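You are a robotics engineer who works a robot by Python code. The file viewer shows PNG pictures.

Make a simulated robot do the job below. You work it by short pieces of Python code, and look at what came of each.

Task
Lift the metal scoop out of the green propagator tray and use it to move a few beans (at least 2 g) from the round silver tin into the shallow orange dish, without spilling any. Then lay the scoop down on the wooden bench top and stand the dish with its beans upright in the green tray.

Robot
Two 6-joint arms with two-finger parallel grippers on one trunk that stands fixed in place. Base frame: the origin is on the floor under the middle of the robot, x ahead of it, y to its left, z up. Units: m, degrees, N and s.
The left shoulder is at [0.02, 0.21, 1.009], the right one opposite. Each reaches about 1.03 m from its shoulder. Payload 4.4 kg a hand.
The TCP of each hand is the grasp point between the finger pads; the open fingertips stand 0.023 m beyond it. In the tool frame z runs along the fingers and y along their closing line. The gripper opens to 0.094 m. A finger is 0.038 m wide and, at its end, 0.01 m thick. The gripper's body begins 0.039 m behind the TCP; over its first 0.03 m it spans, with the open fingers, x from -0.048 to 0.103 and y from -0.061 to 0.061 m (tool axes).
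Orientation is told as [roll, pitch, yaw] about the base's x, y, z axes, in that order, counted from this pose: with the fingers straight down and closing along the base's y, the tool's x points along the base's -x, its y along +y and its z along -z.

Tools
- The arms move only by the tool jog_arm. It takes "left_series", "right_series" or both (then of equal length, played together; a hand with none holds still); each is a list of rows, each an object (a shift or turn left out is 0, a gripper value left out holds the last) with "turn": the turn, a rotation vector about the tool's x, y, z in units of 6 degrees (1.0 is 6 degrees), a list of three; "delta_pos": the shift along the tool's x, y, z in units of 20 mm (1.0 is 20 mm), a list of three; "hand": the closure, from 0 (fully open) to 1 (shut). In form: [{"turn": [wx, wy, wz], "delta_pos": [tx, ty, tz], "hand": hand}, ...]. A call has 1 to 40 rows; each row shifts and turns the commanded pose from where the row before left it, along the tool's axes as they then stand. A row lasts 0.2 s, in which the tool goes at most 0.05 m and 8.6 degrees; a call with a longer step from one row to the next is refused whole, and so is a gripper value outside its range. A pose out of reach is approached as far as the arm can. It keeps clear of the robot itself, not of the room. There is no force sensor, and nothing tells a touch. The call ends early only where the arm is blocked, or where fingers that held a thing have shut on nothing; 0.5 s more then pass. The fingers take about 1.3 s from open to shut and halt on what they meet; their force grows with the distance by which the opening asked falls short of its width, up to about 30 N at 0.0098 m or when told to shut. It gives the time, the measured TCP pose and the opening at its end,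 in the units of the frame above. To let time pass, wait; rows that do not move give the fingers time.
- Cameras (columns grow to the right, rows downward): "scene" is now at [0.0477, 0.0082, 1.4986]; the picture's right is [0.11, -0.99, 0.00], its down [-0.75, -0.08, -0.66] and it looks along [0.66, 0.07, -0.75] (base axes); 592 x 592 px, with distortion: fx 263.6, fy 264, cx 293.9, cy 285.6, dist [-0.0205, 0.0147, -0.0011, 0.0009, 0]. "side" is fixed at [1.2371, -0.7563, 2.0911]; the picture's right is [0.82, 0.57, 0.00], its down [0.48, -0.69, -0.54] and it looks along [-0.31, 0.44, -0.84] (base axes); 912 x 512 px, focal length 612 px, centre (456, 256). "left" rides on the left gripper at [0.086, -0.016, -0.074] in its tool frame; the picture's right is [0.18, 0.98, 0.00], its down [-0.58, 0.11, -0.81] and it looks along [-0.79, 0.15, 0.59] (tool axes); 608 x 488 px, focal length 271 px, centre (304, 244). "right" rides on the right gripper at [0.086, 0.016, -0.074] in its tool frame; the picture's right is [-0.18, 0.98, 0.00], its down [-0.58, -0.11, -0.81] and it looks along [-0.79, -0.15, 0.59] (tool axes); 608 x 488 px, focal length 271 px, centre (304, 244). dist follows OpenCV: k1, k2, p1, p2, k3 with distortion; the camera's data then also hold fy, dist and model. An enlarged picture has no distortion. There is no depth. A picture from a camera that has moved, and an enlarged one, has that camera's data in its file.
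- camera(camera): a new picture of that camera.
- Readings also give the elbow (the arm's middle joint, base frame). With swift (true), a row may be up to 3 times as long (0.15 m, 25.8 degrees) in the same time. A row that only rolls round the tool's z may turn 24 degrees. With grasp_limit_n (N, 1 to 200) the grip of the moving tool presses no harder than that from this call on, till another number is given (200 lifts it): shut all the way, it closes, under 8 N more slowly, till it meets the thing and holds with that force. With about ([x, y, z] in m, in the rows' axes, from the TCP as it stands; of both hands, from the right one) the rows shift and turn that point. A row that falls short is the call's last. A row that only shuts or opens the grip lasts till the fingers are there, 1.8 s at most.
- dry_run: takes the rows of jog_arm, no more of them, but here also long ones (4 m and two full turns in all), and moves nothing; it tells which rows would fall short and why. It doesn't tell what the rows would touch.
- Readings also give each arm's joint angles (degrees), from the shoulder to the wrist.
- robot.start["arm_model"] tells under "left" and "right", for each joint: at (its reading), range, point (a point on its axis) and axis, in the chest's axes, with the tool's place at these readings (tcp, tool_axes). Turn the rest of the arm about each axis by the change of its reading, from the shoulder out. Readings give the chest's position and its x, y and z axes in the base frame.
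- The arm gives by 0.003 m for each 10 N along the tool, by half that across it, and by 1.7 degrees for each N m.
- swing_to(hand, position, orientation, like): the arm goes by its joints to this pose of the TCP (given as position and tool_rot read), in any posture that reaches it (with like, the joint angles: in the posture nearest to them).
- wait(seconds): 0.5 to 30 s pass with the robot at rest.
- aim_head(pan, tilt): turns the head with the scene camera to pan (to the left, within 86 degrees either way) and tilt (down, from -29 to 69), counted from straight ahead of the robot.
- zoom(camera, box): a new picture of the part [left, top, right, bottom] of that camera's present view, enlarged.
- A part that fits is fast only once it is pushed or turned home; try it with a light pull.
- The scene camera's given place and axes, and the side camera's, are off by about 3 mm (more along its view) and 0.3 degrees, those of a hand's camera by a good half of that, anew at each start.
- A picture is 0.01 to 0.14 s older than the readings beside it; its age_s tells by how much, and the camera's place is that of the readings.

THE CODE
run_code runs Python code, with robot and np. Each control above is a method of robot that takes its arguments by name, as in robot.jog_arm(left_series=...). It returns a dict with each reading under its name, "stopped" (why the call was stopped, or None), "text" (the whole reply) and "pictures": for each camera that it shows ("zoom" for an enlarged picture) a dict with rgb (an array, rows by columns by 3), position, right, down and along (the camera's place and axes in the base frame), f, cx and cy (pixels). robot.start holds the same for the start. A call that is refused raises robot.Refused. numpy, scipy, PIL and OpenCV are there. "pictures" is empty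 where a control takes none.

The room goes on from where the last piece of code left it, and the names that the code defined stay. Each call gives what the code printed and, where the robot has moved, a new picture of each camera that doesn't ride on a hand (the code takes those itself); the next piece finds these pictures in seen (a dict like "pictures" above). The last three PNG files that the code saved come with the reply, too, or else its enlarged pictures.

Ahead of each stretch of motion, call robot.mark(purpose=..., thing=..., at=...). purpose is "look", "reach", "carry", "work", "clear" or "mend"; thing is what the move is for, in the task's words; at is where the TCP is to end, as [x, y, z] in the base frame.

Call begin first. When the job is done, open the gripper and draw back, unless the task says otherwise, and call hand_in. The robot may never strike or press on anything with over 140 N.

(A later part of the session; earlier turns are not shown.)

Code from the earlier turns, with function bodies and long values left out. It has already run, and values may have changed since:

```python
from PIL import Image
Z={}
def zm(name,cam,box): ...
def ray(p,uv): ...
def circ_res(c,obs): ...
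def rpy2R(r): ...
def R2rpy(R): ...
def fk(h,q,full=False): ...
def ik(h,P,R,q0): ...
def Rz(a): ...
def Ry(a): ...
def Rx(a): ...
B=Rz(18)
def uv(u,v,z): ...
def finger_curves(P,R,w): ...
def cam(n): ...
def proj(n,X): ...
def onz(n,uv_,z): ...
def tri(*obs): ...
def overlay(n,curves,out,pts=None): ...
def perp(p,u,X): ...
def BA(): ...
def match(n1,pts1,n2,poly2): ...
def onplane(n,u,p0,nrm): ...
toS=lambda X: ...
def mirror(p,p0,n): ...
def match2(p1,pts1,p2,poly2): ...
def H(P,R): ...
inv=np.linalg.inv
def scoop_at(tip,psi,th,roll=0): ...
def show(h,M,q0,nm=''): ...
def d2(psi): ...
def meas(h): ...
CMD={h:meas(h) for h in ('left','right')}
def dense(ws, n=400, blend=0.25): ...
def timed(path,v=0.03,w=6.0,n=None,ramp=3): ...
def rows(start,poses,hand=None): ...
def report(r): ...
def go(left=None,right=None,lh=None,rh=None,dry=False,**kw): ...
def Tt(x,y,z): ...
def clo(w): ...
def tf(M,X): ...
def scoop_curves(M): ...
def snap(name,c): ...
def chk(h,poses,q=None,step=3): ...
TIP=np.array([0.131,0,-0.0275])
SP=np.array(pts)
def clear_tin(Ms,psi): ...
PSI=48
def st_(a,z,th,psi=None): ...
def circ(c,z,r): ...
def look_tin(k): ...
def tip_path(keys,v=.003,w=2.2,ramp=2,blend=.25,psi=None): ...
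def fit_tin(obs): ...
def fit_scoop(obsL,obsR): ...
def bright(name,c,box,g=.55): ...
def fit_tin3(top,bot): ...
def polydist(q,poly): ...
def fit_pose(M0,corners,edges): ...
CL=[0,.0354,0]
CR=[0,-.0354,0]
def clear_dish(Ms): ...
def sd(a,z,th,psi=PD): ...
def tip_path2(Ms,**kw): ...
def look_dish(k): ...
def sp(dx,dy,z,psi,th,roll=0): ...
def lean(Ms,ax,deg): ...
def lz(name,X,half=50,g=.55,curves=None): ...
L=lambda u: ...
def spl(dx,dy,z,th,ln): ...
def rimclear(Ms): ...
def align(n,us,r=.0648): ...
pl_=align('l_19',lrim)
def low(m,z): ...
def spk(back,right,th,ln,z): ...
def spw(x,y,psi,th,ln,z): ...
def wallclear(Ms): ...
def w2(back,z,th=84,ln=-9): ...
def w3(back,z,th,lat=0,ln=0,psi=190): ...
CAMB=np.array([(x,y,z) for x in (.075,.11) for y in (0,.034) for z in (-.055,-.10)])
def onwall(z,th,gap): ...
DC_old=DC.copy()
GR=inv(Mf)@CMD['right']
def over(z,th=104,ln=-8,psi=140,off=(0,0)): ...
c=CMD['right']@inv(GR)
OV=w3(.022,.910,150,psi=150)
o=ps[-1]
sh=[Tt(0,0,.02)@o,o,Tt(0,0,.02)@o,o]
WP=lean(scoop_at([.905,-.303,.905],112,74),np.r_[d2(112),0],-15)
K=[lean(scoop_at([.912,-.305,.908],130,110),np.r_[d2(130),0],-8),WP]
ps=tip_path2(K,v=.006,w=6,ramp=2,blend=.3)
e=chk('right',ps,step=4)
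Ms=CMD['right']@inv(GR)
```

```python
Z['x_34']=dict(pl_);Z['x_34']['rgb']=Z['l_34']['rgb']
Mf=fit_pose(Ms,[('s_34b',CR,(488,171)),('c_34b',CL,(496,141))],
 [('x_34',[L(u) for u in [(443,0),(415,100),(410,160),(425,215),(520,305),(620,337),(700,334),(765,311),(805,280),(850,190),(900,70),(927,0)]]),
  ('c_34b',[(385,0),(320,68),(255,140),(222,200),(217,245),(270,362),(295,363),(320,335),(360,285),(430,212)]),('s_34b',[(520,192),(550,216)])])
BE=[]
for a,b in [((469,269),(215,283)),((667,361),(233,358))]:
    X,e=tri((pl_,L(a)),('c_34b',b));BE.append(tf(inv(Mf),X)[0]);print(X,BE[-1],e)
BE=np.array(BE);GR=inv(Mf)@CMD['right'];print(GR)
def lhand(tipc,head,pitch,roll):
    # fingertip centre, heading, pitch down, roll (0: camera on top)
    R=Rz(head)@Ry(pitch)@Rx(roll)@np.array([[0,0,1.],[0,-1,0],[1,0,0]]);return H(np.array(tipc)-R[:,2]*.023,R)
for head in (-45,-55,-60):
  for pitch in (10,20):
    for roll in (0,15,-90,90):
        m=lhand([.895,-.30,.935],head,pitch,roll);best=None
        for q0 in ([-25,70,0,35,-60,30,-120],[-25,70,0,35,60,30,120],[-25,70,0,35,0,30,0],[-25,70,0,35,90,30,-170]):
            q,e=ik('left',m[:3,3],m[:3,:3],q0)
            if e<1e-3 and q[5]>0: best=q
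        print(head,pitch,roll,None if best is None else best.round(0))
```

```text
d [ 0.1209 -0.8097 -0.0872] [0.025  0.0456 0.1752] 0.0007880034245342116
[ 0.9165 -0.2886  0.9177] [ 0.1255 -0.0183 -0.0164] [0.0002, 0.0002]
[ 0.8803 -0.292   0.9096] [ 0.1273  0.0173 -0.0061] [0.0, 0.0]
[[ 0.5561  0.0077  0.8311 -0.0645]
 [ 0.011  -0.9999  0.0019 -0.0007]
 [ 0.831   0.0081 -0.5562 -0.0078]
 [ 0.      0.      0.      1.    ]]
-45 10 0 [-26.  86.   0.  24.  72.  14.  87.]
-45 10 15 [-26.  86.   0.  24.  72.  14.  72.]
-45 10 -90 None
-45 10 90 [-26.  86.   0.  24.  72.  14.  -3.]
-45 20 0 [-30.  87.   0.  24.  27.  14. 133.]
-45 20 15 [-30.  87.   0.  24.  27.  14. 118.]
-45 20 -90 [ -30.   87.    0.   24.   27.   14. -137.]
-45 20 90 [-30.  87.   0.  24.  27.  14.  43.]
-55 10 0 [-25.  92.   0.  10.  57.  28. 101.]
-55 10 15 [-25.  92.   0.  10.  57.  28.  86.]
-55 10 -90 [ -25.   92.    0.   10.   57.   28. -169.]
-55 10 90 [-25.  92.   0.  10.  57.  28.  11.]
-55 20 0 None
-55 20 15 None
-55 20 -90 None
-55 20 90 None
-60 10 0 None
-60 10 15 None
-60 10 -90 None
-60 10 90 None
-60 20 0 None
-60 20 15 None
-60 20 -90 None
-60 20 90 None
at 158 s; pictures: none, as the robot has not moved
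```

```python
TC=np.array([0.847,-0.0635])
WP=lean(scoop_at([*(TC-.010*d2(125)),.955],125,72),np.r_[d2(125),0],-10)
# left tool in scoop frame: z=-zs, y=+xs, x=+ys
RL=np.array([[0,1,0],[1,0,0],[0,0,-1.]])
def lfing(Msc,xface,ztip,y=0): return Msc@H([xface-.010,y,ztip+.023],RL)
PRE_L=lfing(WP,.112,.022);IN_L=lfing(WP,.116,-.0185)
ps=tip_path2([Tt(-.004,.012,.06)@lean(CMD['right']@inv(GR),[0,1,0],-3),Tt(0,-.01,.02)@WP,WP],v=.018,w=5,ramp=3,blend=.6)
pl=timed(dense([CMD['left'],PRE_L@Tt(0,0,-.05),PRE_L],blend=.5),n=len(ps))
e1=chk('right',ps,step=4);e2=chk('left',pl,step=3);show('right',WP@Tt(-.03,0,0)@GR,[-15,50,0,60,-36,46,80])
def hand_pts(h,m):
    P=[(x,y,z) for x in (-.048,0,.025) for y in (-.061,0,.061) for z in (-.039,-.07,-.1)]+[(x,y,z) for x in (.075,.11) for y in ((0,.034) if h=='right' else (0,-.034)) for z in (-.055,-.1)]
    P+=[(.065*np.cos(a),.065*np.sin(a),z) for a in np.linspace(0,6.28,9) for z in (-.14,-.19,-.24)]
    return tf(m,P)
from scipy.spatial.distance import cdist
print([round(cdist(hand_pts('left',a),hand_pts('right',b)).min(),3) for a,b in zip(pl+[IN_L],ps+ps[-1:])])
print(hand_pts('left',IN_L)[:,2].min(),min(hand_pts('left',a)[:,2].min() for a in pl),[round(clear_tin(m@inv(GR),PSI)[:2].min()*1000) for m in ps])
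print(max(np.linalg.norm(r_['turn'])*6 for r_ in rows(CMD['left'],pl)))
r=go(left=pl,right=ps,dry=True)
```

```text
0 [ 0.873 -0.353  1.095] [ -3.  57.   0.  37. -34.  68.  77.] 0.0
4 [ 0.86  -0.334  1.148] [ -6.  53.   0.  41. -34.  68.  79.] 0.0
8 [ 0.856 -0.266  1.156] [-10.  54.   0.  40. -34.  71.  78.] 0.0
12 [ 0.853 -0.197  1.161] [-15.  57.   0.  36. -33.  77.  76.] 0.0
16 [ 0.85  -0.131  1.154] [-19.  61.   0.  30. -31.  81.  74.] 0.0
18 [ 0.85  -0.125  1.144] [-19.  61.   0.  33. -32.  80.  76.] 0.0
max joint step 2.767020332907798
0 [0.731 0.059 1.129] [-22.  44.   0.  64.  -8.  70. -48.] 0.0
3 [0.739 0.052 1.112] [-19.  45.   0.  64.   3.  66. -41.] 0.0
6 [0.749 0.042 1.09 ] [-16.  46.   0.  65.  17.  59. -33.] 0.0
9 [0.759 0.032 1.068] [-13.  46.   0.  68.  32.  49. -29.] 0.0
12 [0.769 0.022 1.046] [-11.  47.   0.  72.  51.  39. -29.] 0.0
15 [0.782 0.009 1.023] [ -9.  49.   0.  75.  77.  32. -37.] 0.0
18 [ 0.811 -0.028  1.004] [-10.  54.   0.  69.  82.  29. -36.] 0.0
max joint step 9.596492570040994
 right [ 0.8511 -0.135   1.1724] [ 10. -16. -57.] [-19.  66.   0.  17. -31.  88.  70.] 0.01 elb [ 0.44 -0.13  1.2 ] wr [ 0.8  -0.11  1.34]
[np.float64(0.264), np.float64(0.26), np.float64(0.252), np.float64(0.242), np.float64(0.229), np.float64(0.213), np.float64(0.196), np.float64(0.181), np.float64(0.168), np.float64(0.155), np.float64(0.142), np.float64(0.131), np.float64(0.122), np.float64(0.116), np.float64(0.113), np.float64(0.11), np.float64(0.101), np.float64(0.093), np.float64(0.09), np.float64(0.095)]
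0.9385477992124994 0.9546192849765559 [174, 173, 172, 170, 161, 145, 128, 111, 95, 79, 64, 50, 39, 33, 34, 41, 40, 37, 35]
7.211336014964105
every row is in reach
at 162 s; pictures: scene, side
```

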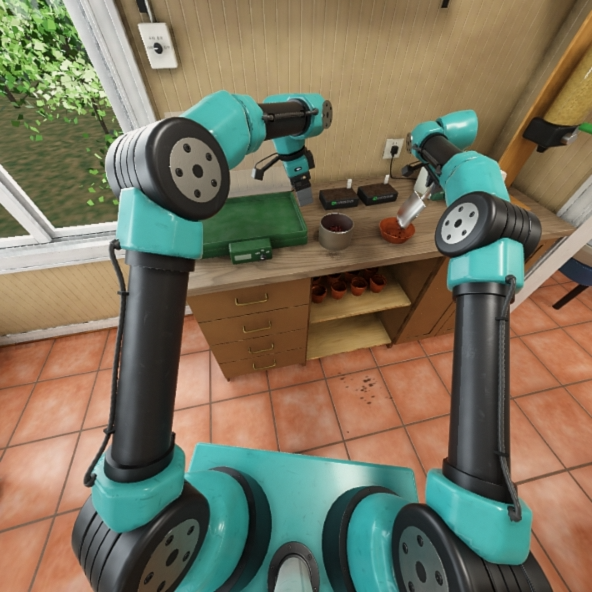

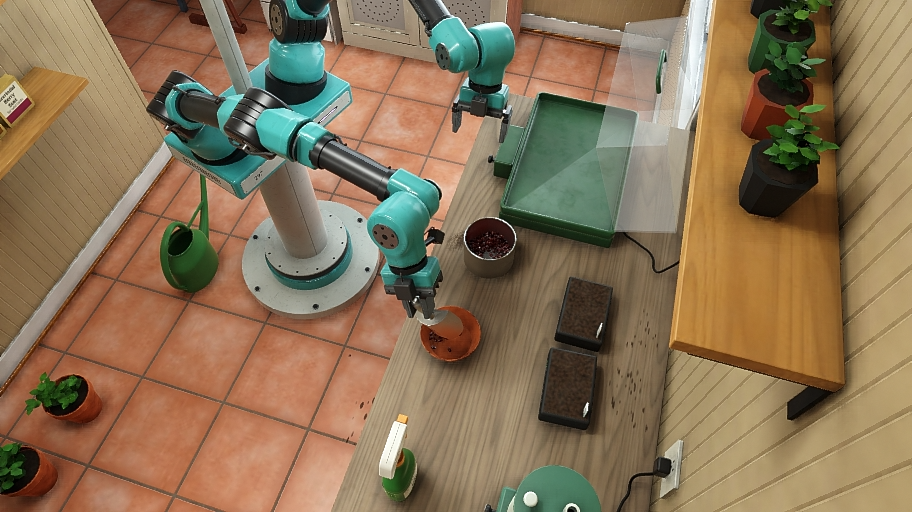

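```python
WP=lean(scoop_at([*(TC-.010*d2(125)),.955],125,73),np.r_[d2(125),0],-14)
PRE_L=lfing(WP,.112,.016)
ps=tip_path2([Tt(-.004,.012,.06)@lean(CMD['right']@inv(GR),[0,1,0],-3),Tt(0,-.01,.02)@WP,WP],v=.018,w=5,ramp=3,blend=.6)
pl=timed(dense([CMD['left'],PRE_L@Tt(0,0,-.05),PRE_L],blend=.5),n=len(ps))
e1=chk('right',ps,step=9);e2=chk('left',pl,step=9);assert max(e1,e2)<1e-3
assert min(cdist(hand_pts('left',a),hand_pts('right',b)).min() for a,b in zip(pl,ps))>.07
robot.mark(purpose='mend',thing='brush the last two beans off the scoop into the tin',at=[float(x) for x in pl[-1][:3,3]])
r=go(left=pl,right=ps,lh=1);Ms=CMD['right']@inv(GR);m=meas('left')
cs=scoop_curves(Ms)+finger_curves(m[:3,3],m[:3,:3],0)
snap('l_35','left');overlay('l_35',cs,'a.png',pts=tf(Ms,BE))
zm('c_35','scene',[295,175,375,255]);overlay('c_35',cs,'c_35.png',pts=tf(Ms,BE))
zm('s_35','side',[430,190,540,285]);overlay('s_35',cs,'s_35.png')
```

```text
0 [ 0.873 -0.353  1.095] [ -3.  57.   0.  37. -34.  68.  77.] 0.0
9 [ 0.849 -0.25   1.156] [-11.  51.   0.  47. -34.  68.  80.] 0.0
18 [ 0.837 -0.129  1.142] [-19.  53.   0.  50. -33.  68.  82.] 0.0
max joint step 2.052480031770216
0 [0.731 0.059 1.129] [-22.  44.   0.  64.  -8.  70. -48.] 0.0
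9 [0.759 0.029 1.065] [-14.  46.   0.  69.  33.  47. -32.] 0.0
18 [ 0.812 -0.033  1.001] [-10.  55.   0.  70.  86.  29. -45.] 0.0
max joint step 10.394479540306094
t 166.4 stopped None
left [0.8102, -0.0321, 1.0007] [-73.1, -13.9, 34.8] w 0.0 q [-10.1, 54.9, 0.0, 69.7, 86.3, 29.1, -44.9] err mm [-1.6  1.  -0.1] deg [ 0.15  0.21 -0.04]
right [0.8341, -0.128, 1.1414] [14.6, -16.4, -58.5] w 0.0215 q [-18.9, 52.3, 0.0, 51.2, -33.4, 66.7, 82.2] err mm [-2.9  1.4 -0.8] deg [-0.3   0.04 -0.03]
at 166 s; pictures: scene, side, a.png, c_35.png, s_35.png
```

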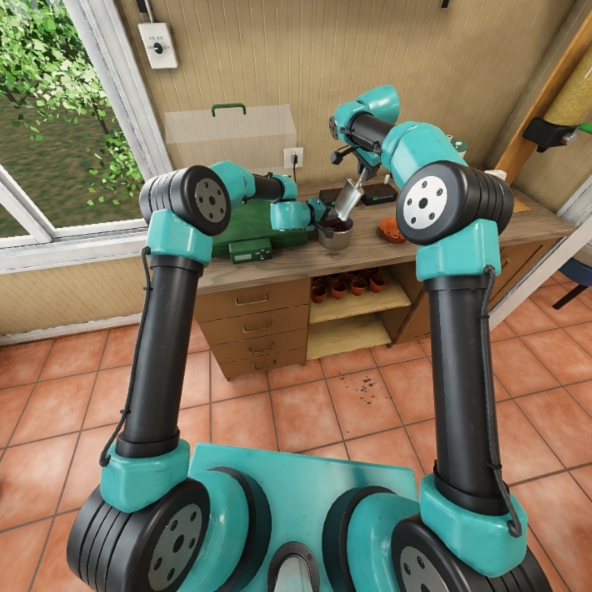

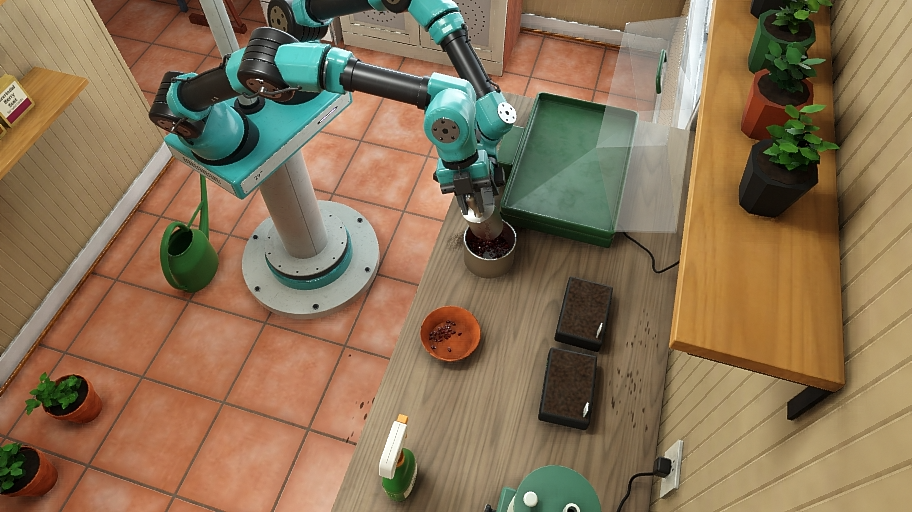

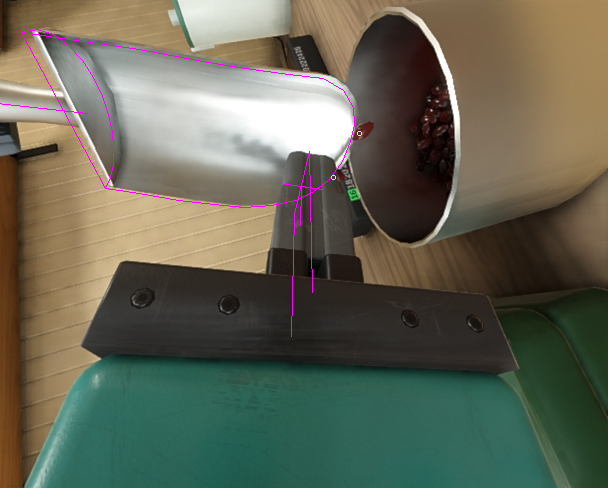

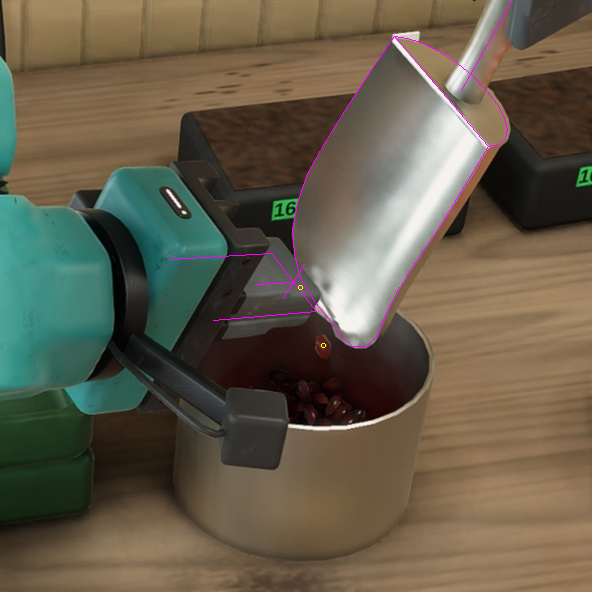

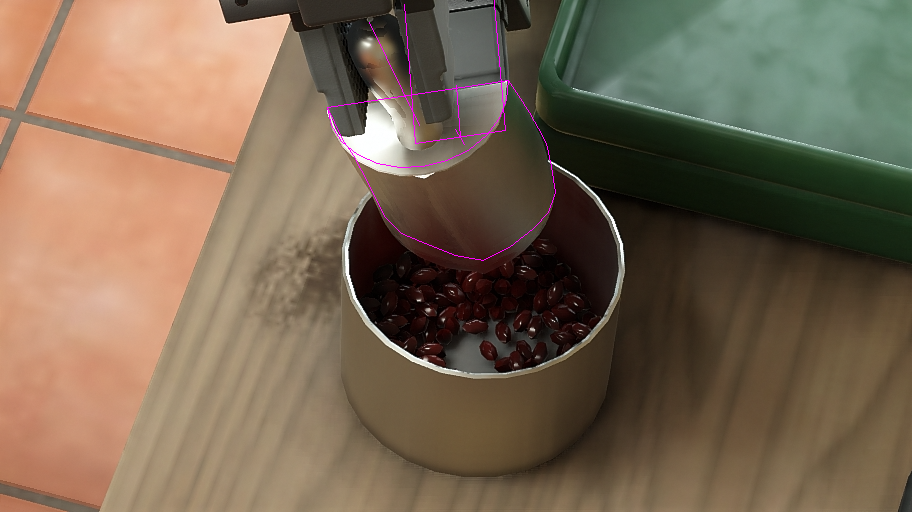

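```python
Mf=fit_pose(Ms,[('l_35',CR,(108,189)),('l_35',CL,(32,33)),('l_35',BE[1],(363,130)),('c_35',CR,(393,38)),('c_35',CL,(487,148)),('c_35',BE[1],(322,347))],
 [('l_35',[(180,55),(250,66),(325,75),(350,90),(356,115),(350,145),(200,203),(260,206)]),('c_35',[(345,345),(372,346),(385,322),(295,225),(310,165)])])
print(inv(Mf)@meas('left')@Tt(0,0,.023))
off=CMD['left'][:3,3]-meas('left')[:3,3]
IN_L=Tt(*off)@lfing(Mf,.116,-.0185,-.001)
pl=timed(dense([CMD['left'],IN_L]),v=.007,ramp=2)
print(hand_pts('left',IN_L)[:,2].min())
robot.mark(purpose='mend',thing='brush the last two beans off the scoop into the tin',at=[float(x) for x in pl[-1][:3,3]])
r=go(left=pl);m=meas('left')
print(inv(Mf)@m@Tt(0,0,.023))
cs=scoop_curves(Mf)+finger_curves(m[:3,3],m[:3,:3],0)
zm('l_36','left',[220,70,460,262])
zm('c_36','scene',[305,190,365,250])
```

```text
d [ 1.7995 -0.3846 -1.0139] [-1.1286  0.0337  0.567 ] 0.0013984770494819957
[[ 0.0092  1.     -0.0019  0.1005]
 [ 0.9997 -0.0092  0.0235 -0.0002]
 [ 0.0234 -0.0021 -0.9997  0.0188]
 [ 0.      0.      0.      1.    ]]
0.9335750872187649
t 168.4 stopped None
left [0.8344, -0.0592, 0.9848] [-73.5, -13.6, 36.0] w 0.0 q [-11.5, 59.5, 0.0, 63.4, 85.4, 27.5, -42.0] err mm [-0.8 -1.  -0.6] deg [ 0.23  0.31 -0.1 ]
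right [0.8341, -0.1282, 1.1415] [14.6, -16.3, -58.5] w 0.0215 q [-18.9, 52.3, 0.0, 51.2, -33.4, 66.7, 82.2] err mm [-2.9  1.2 -0.7] deg [-0.3   0.14 -0.  ]
[[-0.0017  1.     -0.0039  0.1057]
 [ 1.      0.0017  0.0055 -0.0002]
 [ 0.0055 -0.0039 -1.     -0.0206]
 [ 0.      0.      0.      1.    ]]
at 168 s; pictures: scene, side, l_36.png, c_36.png
```

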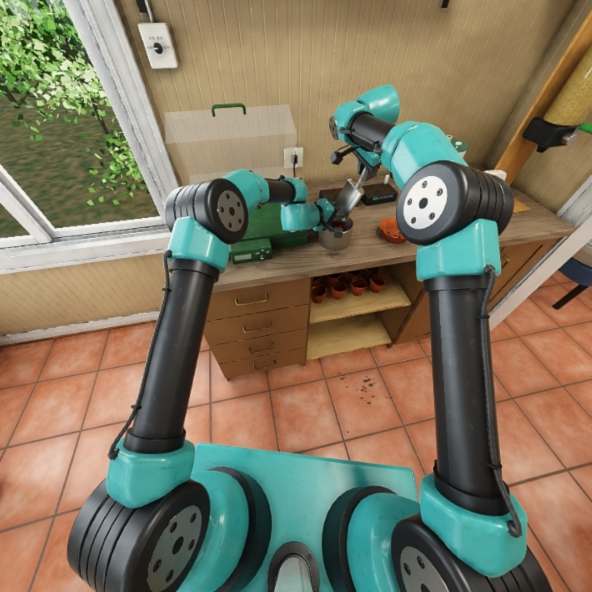

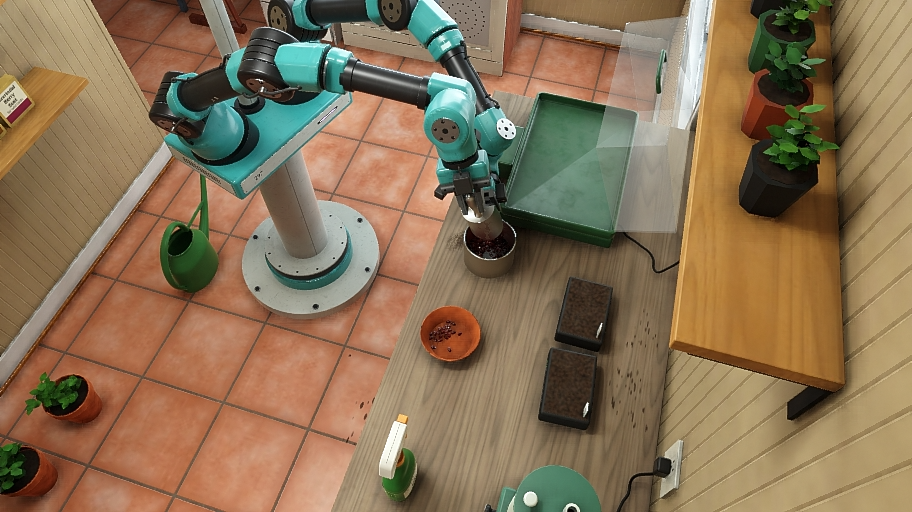

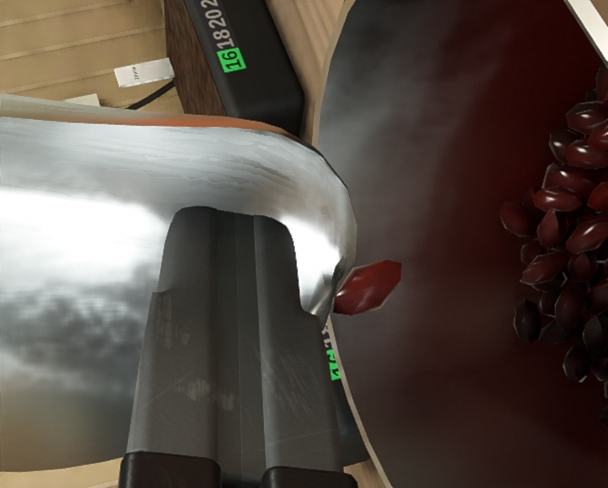

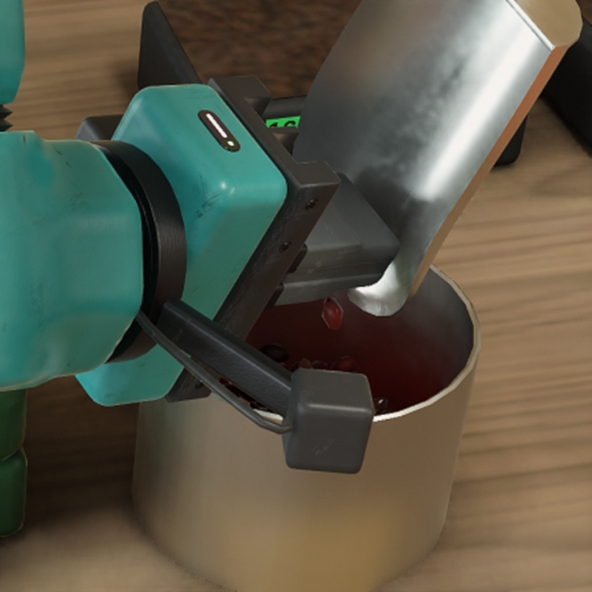

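```python
c=CMD['right'];v=Mf[:3,:3]
ps=timed(dense([c,Tt(*(v@[-.005,0,-.001]))@c,Tt(*(v@[-.021,0,-.0012]))@c]),v=.0016,ramp=1)
e=chk('right',ps,step=9);assert e<1e-3
robot.mark(purpose='mend',thing='brush the last two beans off the scoop into the tin',at=[float(x) for x in ps[-1][:3,3]])
r=go(right=ps)
snap('l_37','left');Image.fromarray(Z['l_37']['rgb']).save('a.png')
zm('l_37z','left',[220,70,460,262])
zm('c_37','scene',[305,190,365,250])
```

```text
0 [ 0.837 -0.13   1.143] [-19.  53.   0.  49. -33.  68.  82.] 0.0
9 [ 0.838 -0.135  1.155] [-19.  53.   0.  47. -33.  70.  80.] 0.0
14 [ 0.837 -0.138  1.161] [-19.  53.   0.  46. -33.  71.  80.] 0.0
max joint step 1.7574104077485515
t 171.5 stopped None
left [0.8343, -0.0591, 0.9848] [-73.5, -13.6, 36.0] w 0.0 q [-11.5, 59.4, 0.0, 63.4, 85.4, 27.5, -42.0] err mm [-0.9 -0.9 -0.6] deg [ 0.23  0.31 -0.1 ]
right [0.8359, -0.1378, 1.1594] [14.6, -16.3, -58.5] w 0.0215 q [-18.8, 52.4, 0.0, 47.7, -32.6, 69.5, 80.1] err mm [-1.6  0.2 -2. ] deg [-0.3   0.14 -0.  ]
at 172 s; pictures: scene, side, a.png, l_37z.png, c_37.png
```

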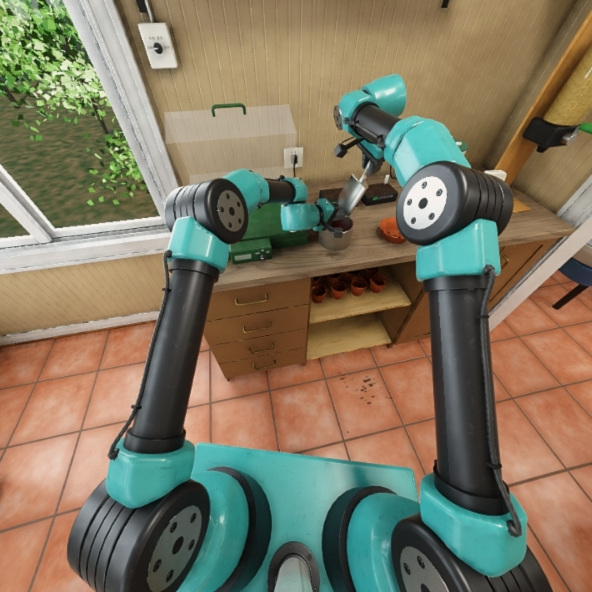

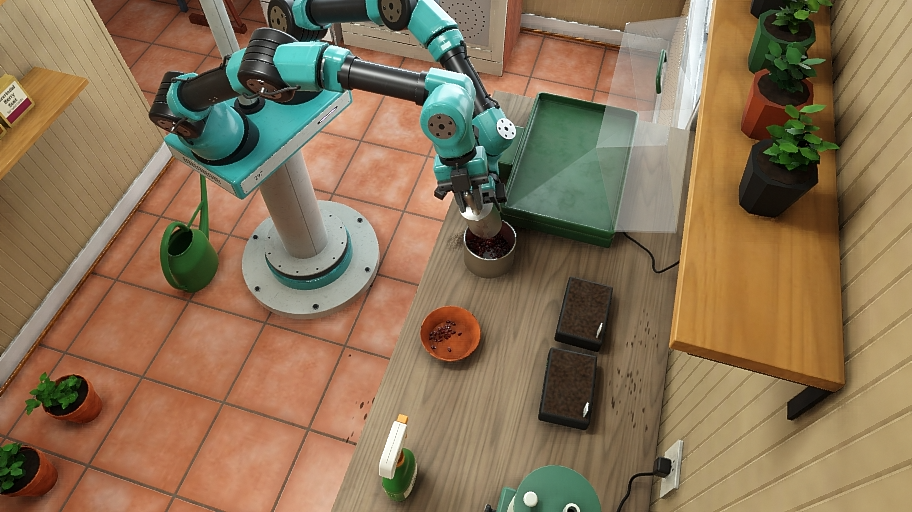

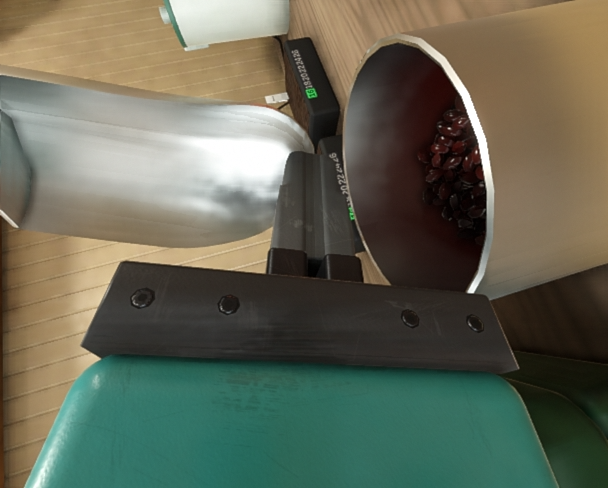

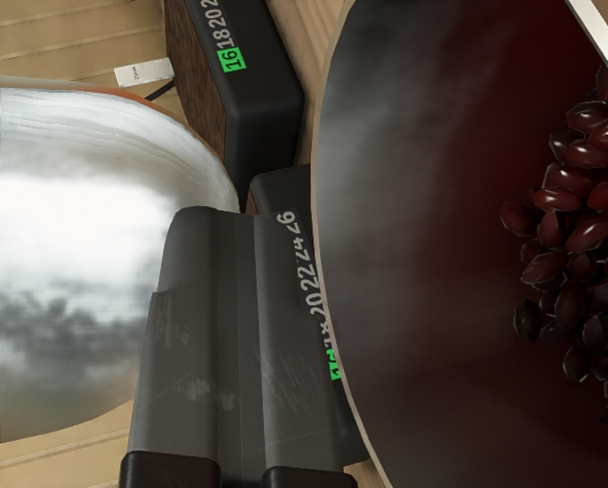

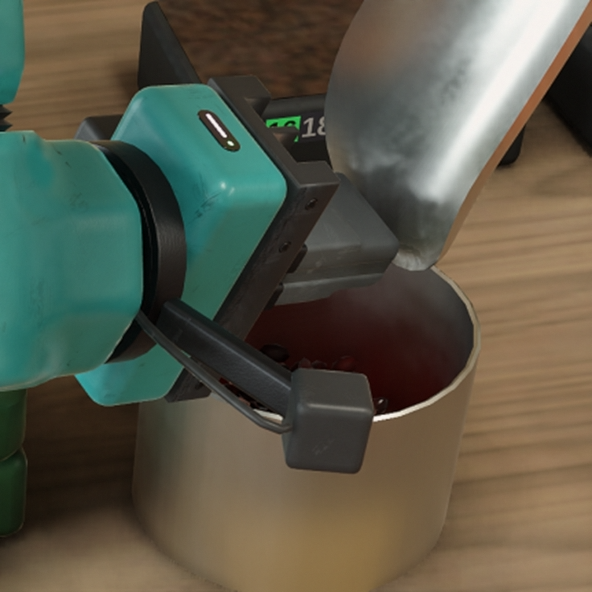

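```python
c=CMD['left'];pl=timed(dense([c,c@Tt(0,0,-.05)]),v=.012,ramp=2)
robot.mark(purpose='clear',thing='metal scoop',at=[float(x) for x in pl[-1][:3,3]])
r=go(left=pl)
snap('l_38','left');Image.fromarray(Z['l_38']['rgb']).save('a.png')
zm('c_38','scene',[295,175,375,255])
p=zm('s_38','side',[430,190,540,285])
g=lambda a:(255*(a/255.)**.55).astype('uint8')
Image.fromarray(np.concatenate([g(Z['s_35']['rgb'][140:400,320:650]),g(p['rgb'][140:400,320:650])],1)).resize((1320,520),Image.LANCZOS).save('s_38.png')
```

```text
t 174.3 stopped None
left [0.8035, -0.0225, 0.9991] [-73.6, -13.6, 36.0] w 0.0 q [-9.2, 53.6, 0.0, 72.4, 90.2, 29.4, -48.9] err mm [-0.6 -0.9 -0.3] deg [ 0.33  0.31 -0.1 ]
right [0.8359, -0.1377, 1.1592] [14.6, -16.3, -58.5] w 0.0215 q [-18.8, 52.4, 0.0, 47.7, -32.6, 69.5, 80.1] err mm [-1.6  0.3 -2.2] deg [-0.3   0.14 -0.  ]
at 174 s; pictures: scene, side, a.png, c_38.png, s_38.png
```

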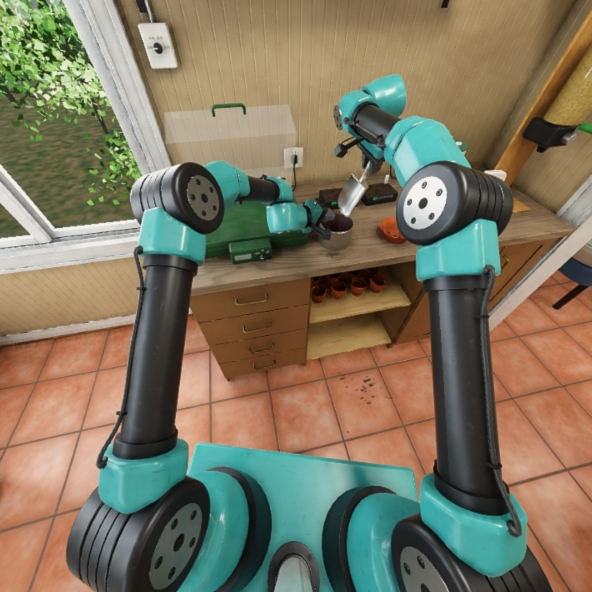

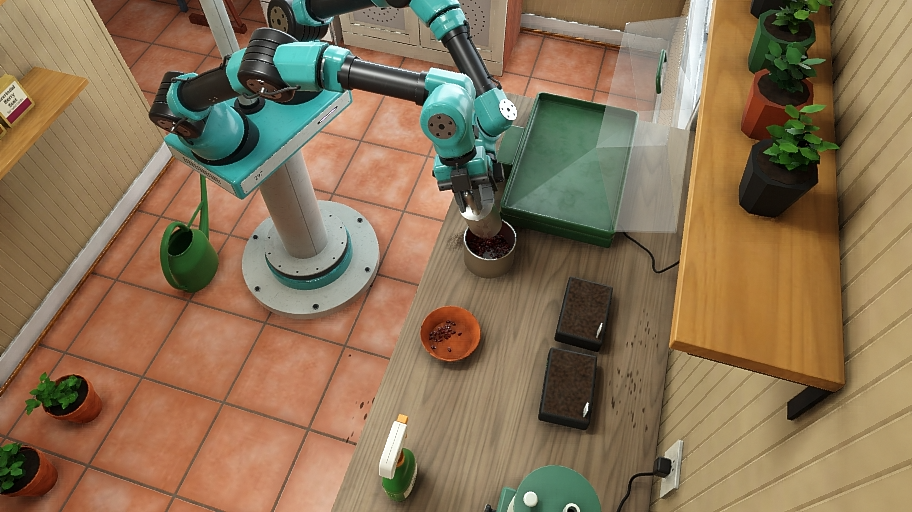

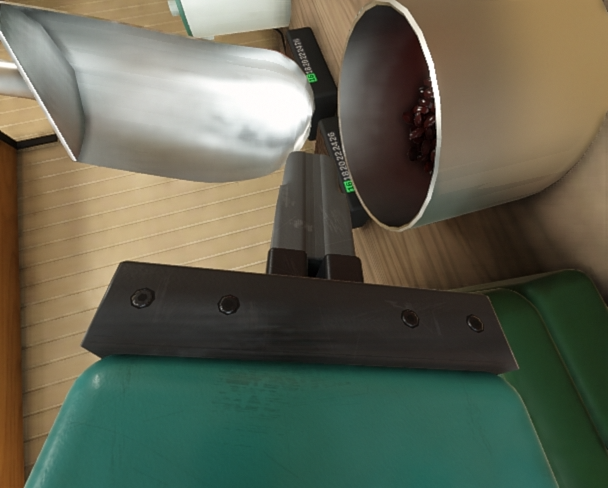

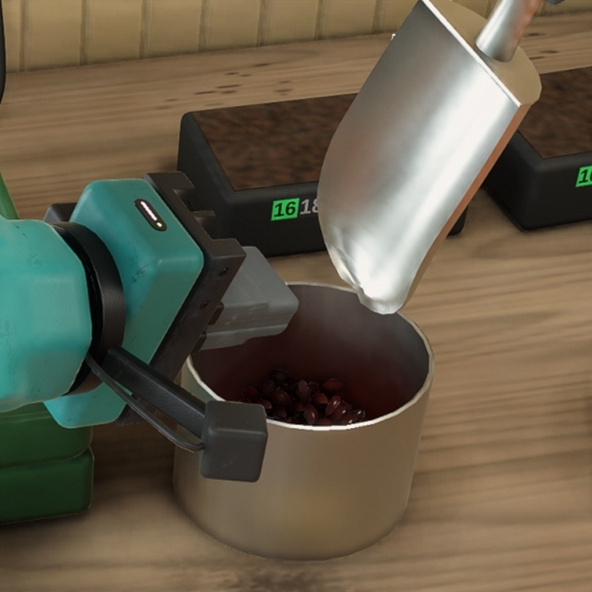

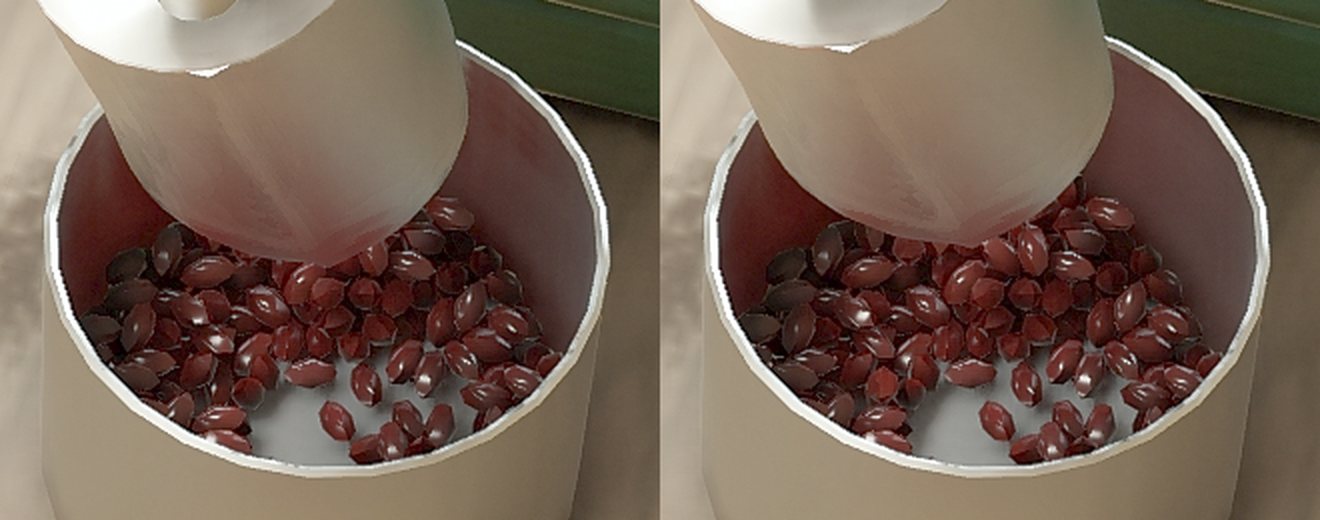

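```python
LAY=scoop_at(uv(.905,-.685,.866),24,2.5)
ABOVE=Tt(0,0,.025)@LAY@GR
MID=scoop_at([1.0,-.30,.975],48,22)@GR
pr=timed(dense([CMD['right'],MID,Tt(0,0,.04)@ABOVE,ABOVE],blend=.6),v=.035,w=6)
REST_L=H([0.54,0.36,1.13],rpy2R([0,-10,-35]))
pl=timed(dense([CMD['left'],Tt(0,0,.03)@CMD['left']@Tt(0,0,-.08),REST_L],blend=.5),n=len(pr))
e1=chk('right',pr,step=3);e2=chk('left',pl,step=5)
print([round(cdist(hand_pts('left',a),np.r_[hand_pts('right',b),tf(b@inv(GR),SP)]).min(),3) for a,b in zip(pl,pr)])
print([round(tf(b@inv(GR),SP)[:,2].min(),3) for b in pr]);print([round((np.r_[hand_pts('right',b),tf(b@inv(GR),SP)]@B)[:,1].min(),3) for b in pr])
print(tf(LAY,[[-.088,0,0],TIP])@B,max(np.linalg.norm(r_['turn'])*6 for r_ in rows(CMD['left'],pl)))
print('nozzle',B.T@tri((cam('c_0'),(480,177)),(cam('s_0'),(403,417)))[0])
bright('s_39','side',[405,295,495,370],.7)
```

```text
0 [ 0.838 -0.141  1.16 ] [-18.  53.   0.  46. -32.  71.  80.] 0.0
3 [ 0.845 -0.187  1.146] [-14.  54.   0.  41. -25.  72.  85.] 0.0
6 [ 0.855 -0.245  1.127] [ -8.  57.   0.  33. -17.  76.  91.] 0.0
9 [ 0.864 -0.304  1.107] [-3. 65.  0. 13. -8. 86. 98.] 0.001
12 [ 0.873 -0.362  1.088] [  3.  65.   0.  11.   0.  84. 107.] 0.0507
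15 [ 0.883 -0.418  1.066] [  9.  66.   0.  10.   8.  80. 117.] 0.0915
18 [ 0.89  -0.441  1.013] [ 12.  63.   0.  23.  16.  63. 121.] 0.0
21 [ 0.895 -0.451  0.942] [ 15.  60.   0.  40.  29.  38. 114.] 0.0
23 [ 0.895 -0.452  0.919] [ 16.  61.   0.  41.  31.  37. 112.] 0.0
max joint step 13.700477794037798
0 [ 0.802 -0.019  1.002] [ -9.  53.   0.  73.  90.  29. -49.] 0.0
5 [0.744 0.055 1.052] [ -7.  41.   0.  84.  77.  31. -43.] 0.0
10 [0.68  0.15  1.079] [ -6.  30.   0.  91.  39.  37. -25.] 0.0
15 [0.619 0.241 1.101] [ -4.  22.   0.  97.  12.  46. -21.] 0.0
20 [0.558 0.333 1.123] [ -2.  14.   0. 103. -11.  54. -24.] 0.0
23 [0.54 0.36 1.13] [ -1.  12.   0. 105. -17.  56. -26.] 0.0
max joint step 8.318526128844482
[np.float64(0.098), np.float64(0.115), np.float64(0.123), np.float64(0.143), np.float64(0.174), np.float64(0.211), np.float64(0.252), np.float64(0.292), np.float64(0.332), np.float64(0.373), np.float64(0.415), np.float64(0.454), np.float64(0.489), np.float64(0.525), np.float64(0.563), np.float64(0.602), np.float64(0.64), np.float64(0.67), np.float64(0.694), np.float64(0.718), np.float64(0.742), np.float64(0.763), np.float64(0.776), np.float64(0.78)]
[np.float64(0.974), np.float64(0.972), np.float64(0.97), np.float64(0.969), np.float64(0.968), np.float64(0.967), np.float64(0.967), np.float64(0.967), np.float64(0.968), np.float64(0.968), np.float64(0.969), np.float64(0.97), np.float64(0.971), np.float64(0.972), np.float64(0.972), np.float64(0.971), np.float64(0.966), np.float64(0.958), np.float64(0.949), np.float64(0.94), np.float64(0.927), np.float64(0.906), np.float64(0.891), np.float64(0.886)]
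[np.float64(-0.447), np.float64(-0.456), np.float64(-0.47), np.float64(-0.487), np.float64(-0.513), np.float64(-0.537), np.float64(-0.562), np.float64(-0.589), np.float64(-0.615), np.float64(-0.645), np.float64(-0.673), np.float64(-0.701), np.float64(-0.728), np.float64(-0.753), np.float64(-0.776), np.float64(-0.795), np.float64(-0.804), np.float64(-0.806), np.float64(-0.805), np.float64(-0.801), np.float64(-0.796), np.float64(-0.792), np.float64(-0.791), np.float64(-0.791)]
[[ 0.6886 -0.7077  0.903 ]
 [ 0.905  -0.685   0.866 ]] 4.94376411896272
nozzle [ 0.7615 -0.8064  1.0696]
at 174 s; pictures: s_39.png
```

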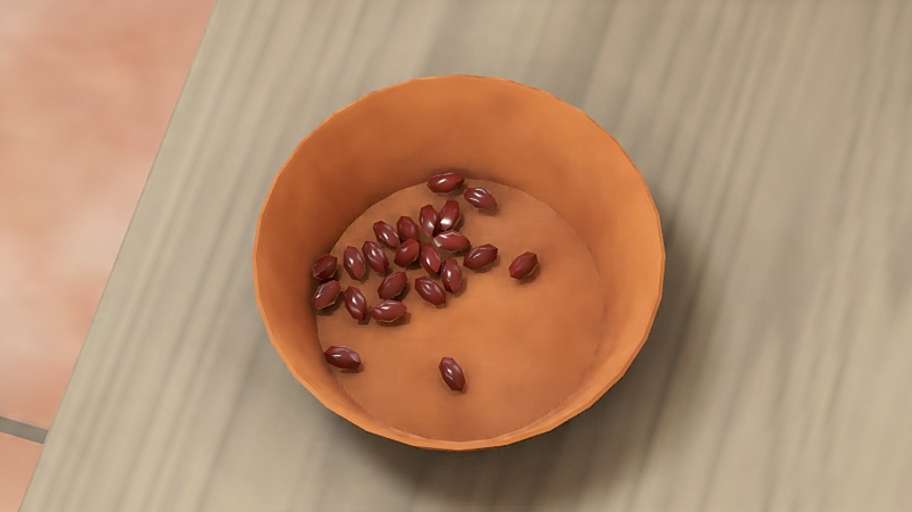

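```python
LAY=scoop_at(uv(.90,-.685,.866),22,2.5)
ABOVE=Tt(0,0,.022)@LAY@GR
MID=scoop_at([.955,-.27,.972],45,18)@GR
pr=timed(dense([CMD['right'],MID,Tt(0,0,.05)@ABOVE,ABOVE],blend=.6),v=.035,w=6)
pl=timed(dense([CMD['left'],Tt(0,0,.03)@CMD['left']@Tt(0,0,-.08),REST_L],blend=.5),n=len(pr))
e1=chk('right',pr,step=3);e2=chk('left',pl,step=9)
SPRAY=np.array([uv(.762,v,1.07) for v in np.linspace(-.8,-.93,14)]+[uv(.762,-.886,z) for z in np.linspace(.86,1.07,20)])
ds=min(cdist(SPRAY,np.r_[hand_pts('right',b),tf(b@inv(GR),SP)]).min() for b in pr)
dd=min(clear_dish(b@inv(GR)) for b in pr[:-2]);dt=min(clear_tin(b@inv(GR),PSI)[:2].min() for b in pr)
dh=min(cdist(hand_pts('left',a),np.r_[hand_pts('right',b),tf(b@inv(GR),SP)]).min() for a,b in zip(pl,pr))
print(ds,dd,dt,dh,min(rimclear(b@inv(GR)) for b in pr))
assert max(e1,e2)<1e-3 and ds>.06 and dd>.018 and dt>.02 and dh>.07
robot.mark(purpose='carry',thing='metal scoop to the wooden bench top',at=[float(x) for x in (LAY@GR)[:3,3]])
r=go(left=pl,right=pr,lh=[None]*5+[0]*(len(pl)-5));Ms=CMD['right']@inv(GR)
zm('c_40','scene',[385,195,465,275]);overlay('c_40',scoop_curves(Ms),'c_40.png')
zm('s_40','side',[370,350,510,440]);overlay('s_40',scoop_curves(Ms),'s_40.png')
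snap('r_40','right');overlay('r_40',scoop_curves(Ms),'a.png')
```

```text
0 [ 0.837 -0.141  1.16 ] [-18.  53.   0.  46. -32.  70.  80.] 0.0
3 [ 0.836 -0.18   1.144] [-15.  52.   0.  47. -26.  69.  87.] 0.0
6 [ 0.834 -0.231  1.122] [ -9.  50.   0.  48. -17.  67.  95.] 0.0
9 [ 0.832 -0.281  1.101] [ -4.  49.   0.  48.  -8.  65. 101.] 0.0
12 [ 0.831 -0.332  1.079] [  2.  49.   0.  48.   2.  63. 108.] 0.0
15 [ 0.831 -0.382  1.056] [  7.  49.   0.  47.  11.  60. 114.] 0.0
18 [ 0.856 -0.421  1.011] [ 12.  52.   0.  48.  20.  47. 117.] 0.0
21 [ 0.886 -0.446  0.939] [ 15.  58.   0.  46.  30.  34. 114.] 0.0
23 [ 0.888 -0.447  0.916] [ 16.  59.   0.  46.  32.  32. 112.] 0.0
max joint step 5.434410009490627
0 [ 0.802 -0.019  1.002] [ -9.  53.   0.  73.  90.  29. -49.] 0.0
9 [0.692 0.131 1.075] [ -6.  32.   0.  90.  46.  35. -28.] 0.0
18 [0.582 0.296 1.114] [ -3.  17.   0. 100.  -2.  52. -22.] 0.0
23 [0.54 0.36 1.13] [ -1.  12.   0. 105. -17.  56. -26.] 0.0
max joint step 8.318526128844482
0.07919140994022972 0.04284507303604568 0.024108287336183597 0.09761941919152889 0.04169686208670814
t 179.5 stopped None
left [0.5401, 0.359, 1.1289] [-0.2, -9.8, -35.0] w 0.0932 q [-1.3, 12.0, 0.0, 105.3, -17.3, 56.1, -26.2] err mm [ 0.1 -1.  -1.1] deg [ 0.2  0.2 -0. ]
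right [0.888, -0.4462, 0.9134] [0.7, 53.8, -156.5] w 0.0215 q [15.8, 59.4, 0.0, 45.6, 32.1, 32.9, 111.3] err mm [ 0.4  0.7 -2.9] deg [ 0.4   0.1  -0.25]
at 179 s; pictures: scene, side, c_40.png, s_40.png, a.png
```

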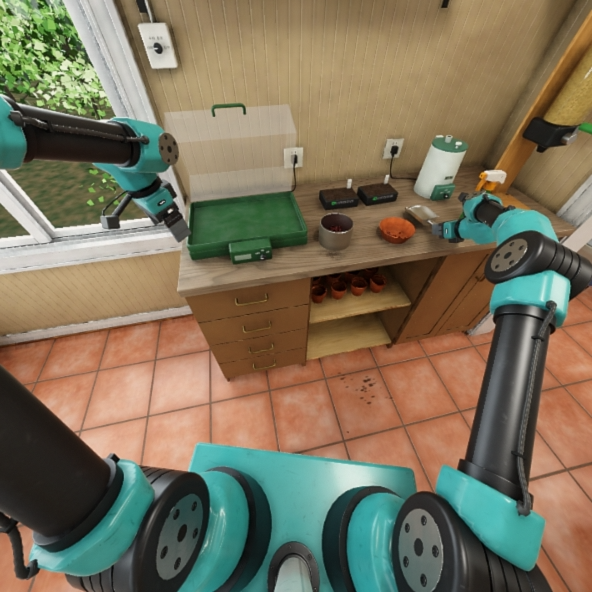

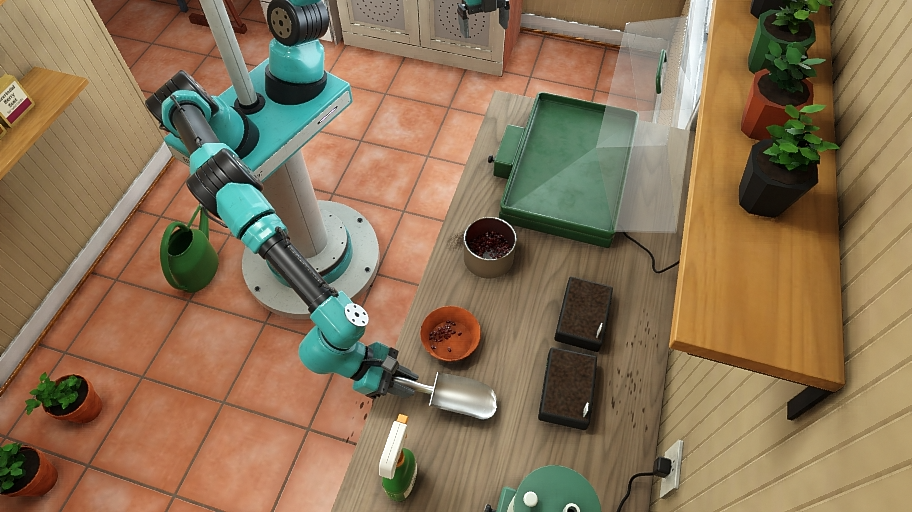

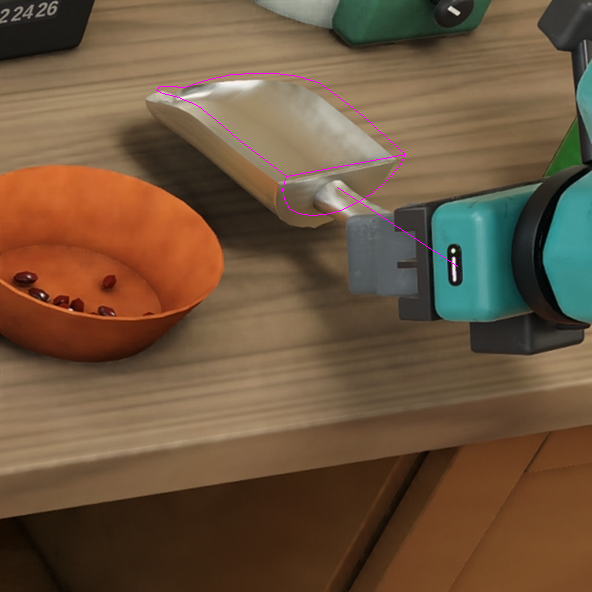

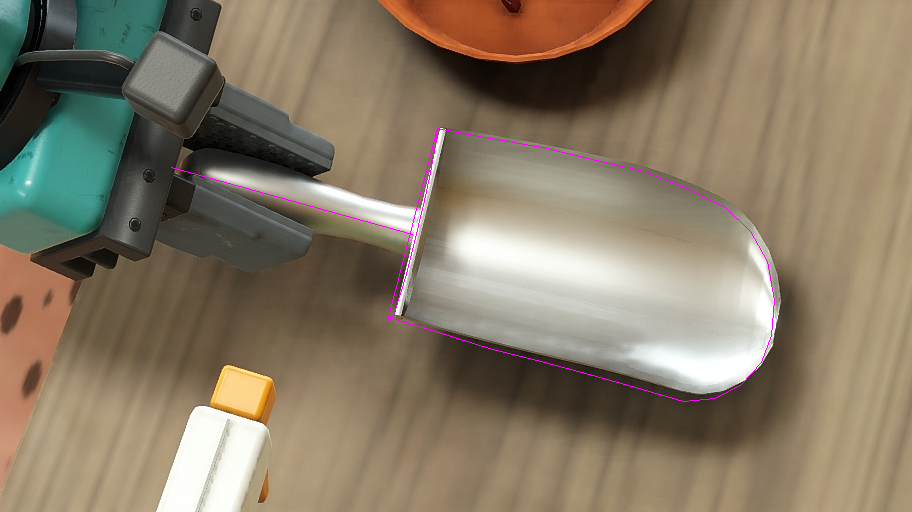

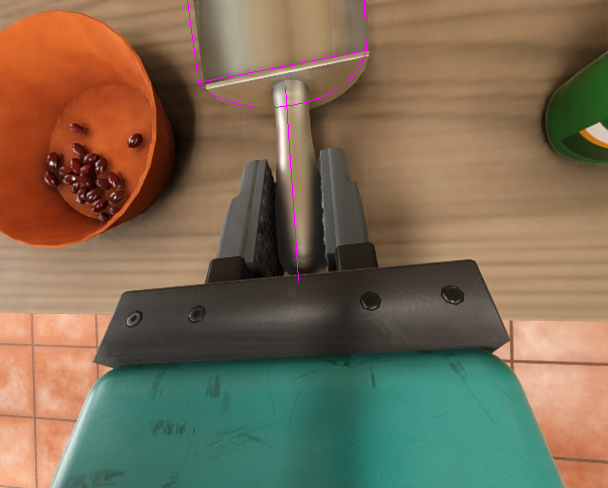

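```python
Mf=fit_pose(Ms,[('s_40',CL,(442,128)),('s_40',CR,(397,315)),('c_40',CL,(277,184)),('c_40',CR,(396,161))],
 [('s_40',[(530,142),(640,165),(710,192),(755,230),(780,290),(770,355),(735,387),(700,394),(600,369),(480,337)]),('c_40',[(146,99),(180,104),(230,146),(250,80),(300,83),(350,121)])])
gap=tf(Mf,SP)[:,2].min()-.861;print('gap',gap,'plate',tf(Mf,[0,0,-.031]),np.degrees(np.arcsin(-Mf[2,0])))
assert .008<gap<.021
D=Tt(0,0,-gap)@CMD['right']
pr=timed(dense([CMD['right'],D]),v=.004,ramp=2)+[D,D]
robot.mark(purpose='carry',thing='metal scoop to the wooden bench top',at=[float(x) for x in D[:3,3]])
r=go(right=pr)
robot.mark(purpose='clear',thing='metal scoop',at=[float(x) for x in D[:3,3]])
r=go(right=[D],rh=clo(.045))
zm('c_41','scene',[385,195,465,275]);zm('s_41','side',[370,350,510,440]);snap('r_41','right');Image.fromarray(Z['r_41']['rgb']).save('a.png')
```

```text
d [ 1.6552  2.7458 -4.1524] [-0.1162 -0.3127  0.6322] 0.002354450820674507
gap 0.01798703708634275 plate [[ 0.9467 -0.4193  0.886 ]] 2.1878325069623865
t 181.3 stopped None
left [0.5403, 0.3588, 1.1288] [-0.2, -9.8, -35.0] w 0.0932 q [-1.3, 12.0, 0.0, 105.3, -17.3, 56.1, -26.2] err mm [ 0.3 -1.2 -1.2] deg [ 0.2  0.2 -0. ]
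right [0.8871, -0.4484, 0.8967] [0.7, 53.9, -156.5] w 0.0215 q [16.3, 60.5, 0.0, 45.6, 33.8, 32.2, 109.2] err mm [-0.5 -1.5 -1.6] deg [ 0.4   0.2  -0.25]
t 182.1 stopped None
left [0.5403, 0.3588, 1.1288] [-0.2, -9.8, -35.0] w 0.0932 q [-1.3, 12.0, 0.0, 105.3, -17.3, 56.1, -26.2] err mm [ 0.3 -1.2 -1.2] deg [ 0.2  0.2 -0. ]
right [0.8871, -0.4484, 0.8968] [0.7, 53.9, -156.5] w 0.0453 q [16.3, 60.5, 0.0, 45.6, 33.8, 32.2, 109.2] err mm [-0.5 -1.5 -1.5] deg [ 0.4   0.2  -0.25]
at 183 s; pictures: scene, side, c_41.png, s_41.png, a.png
```

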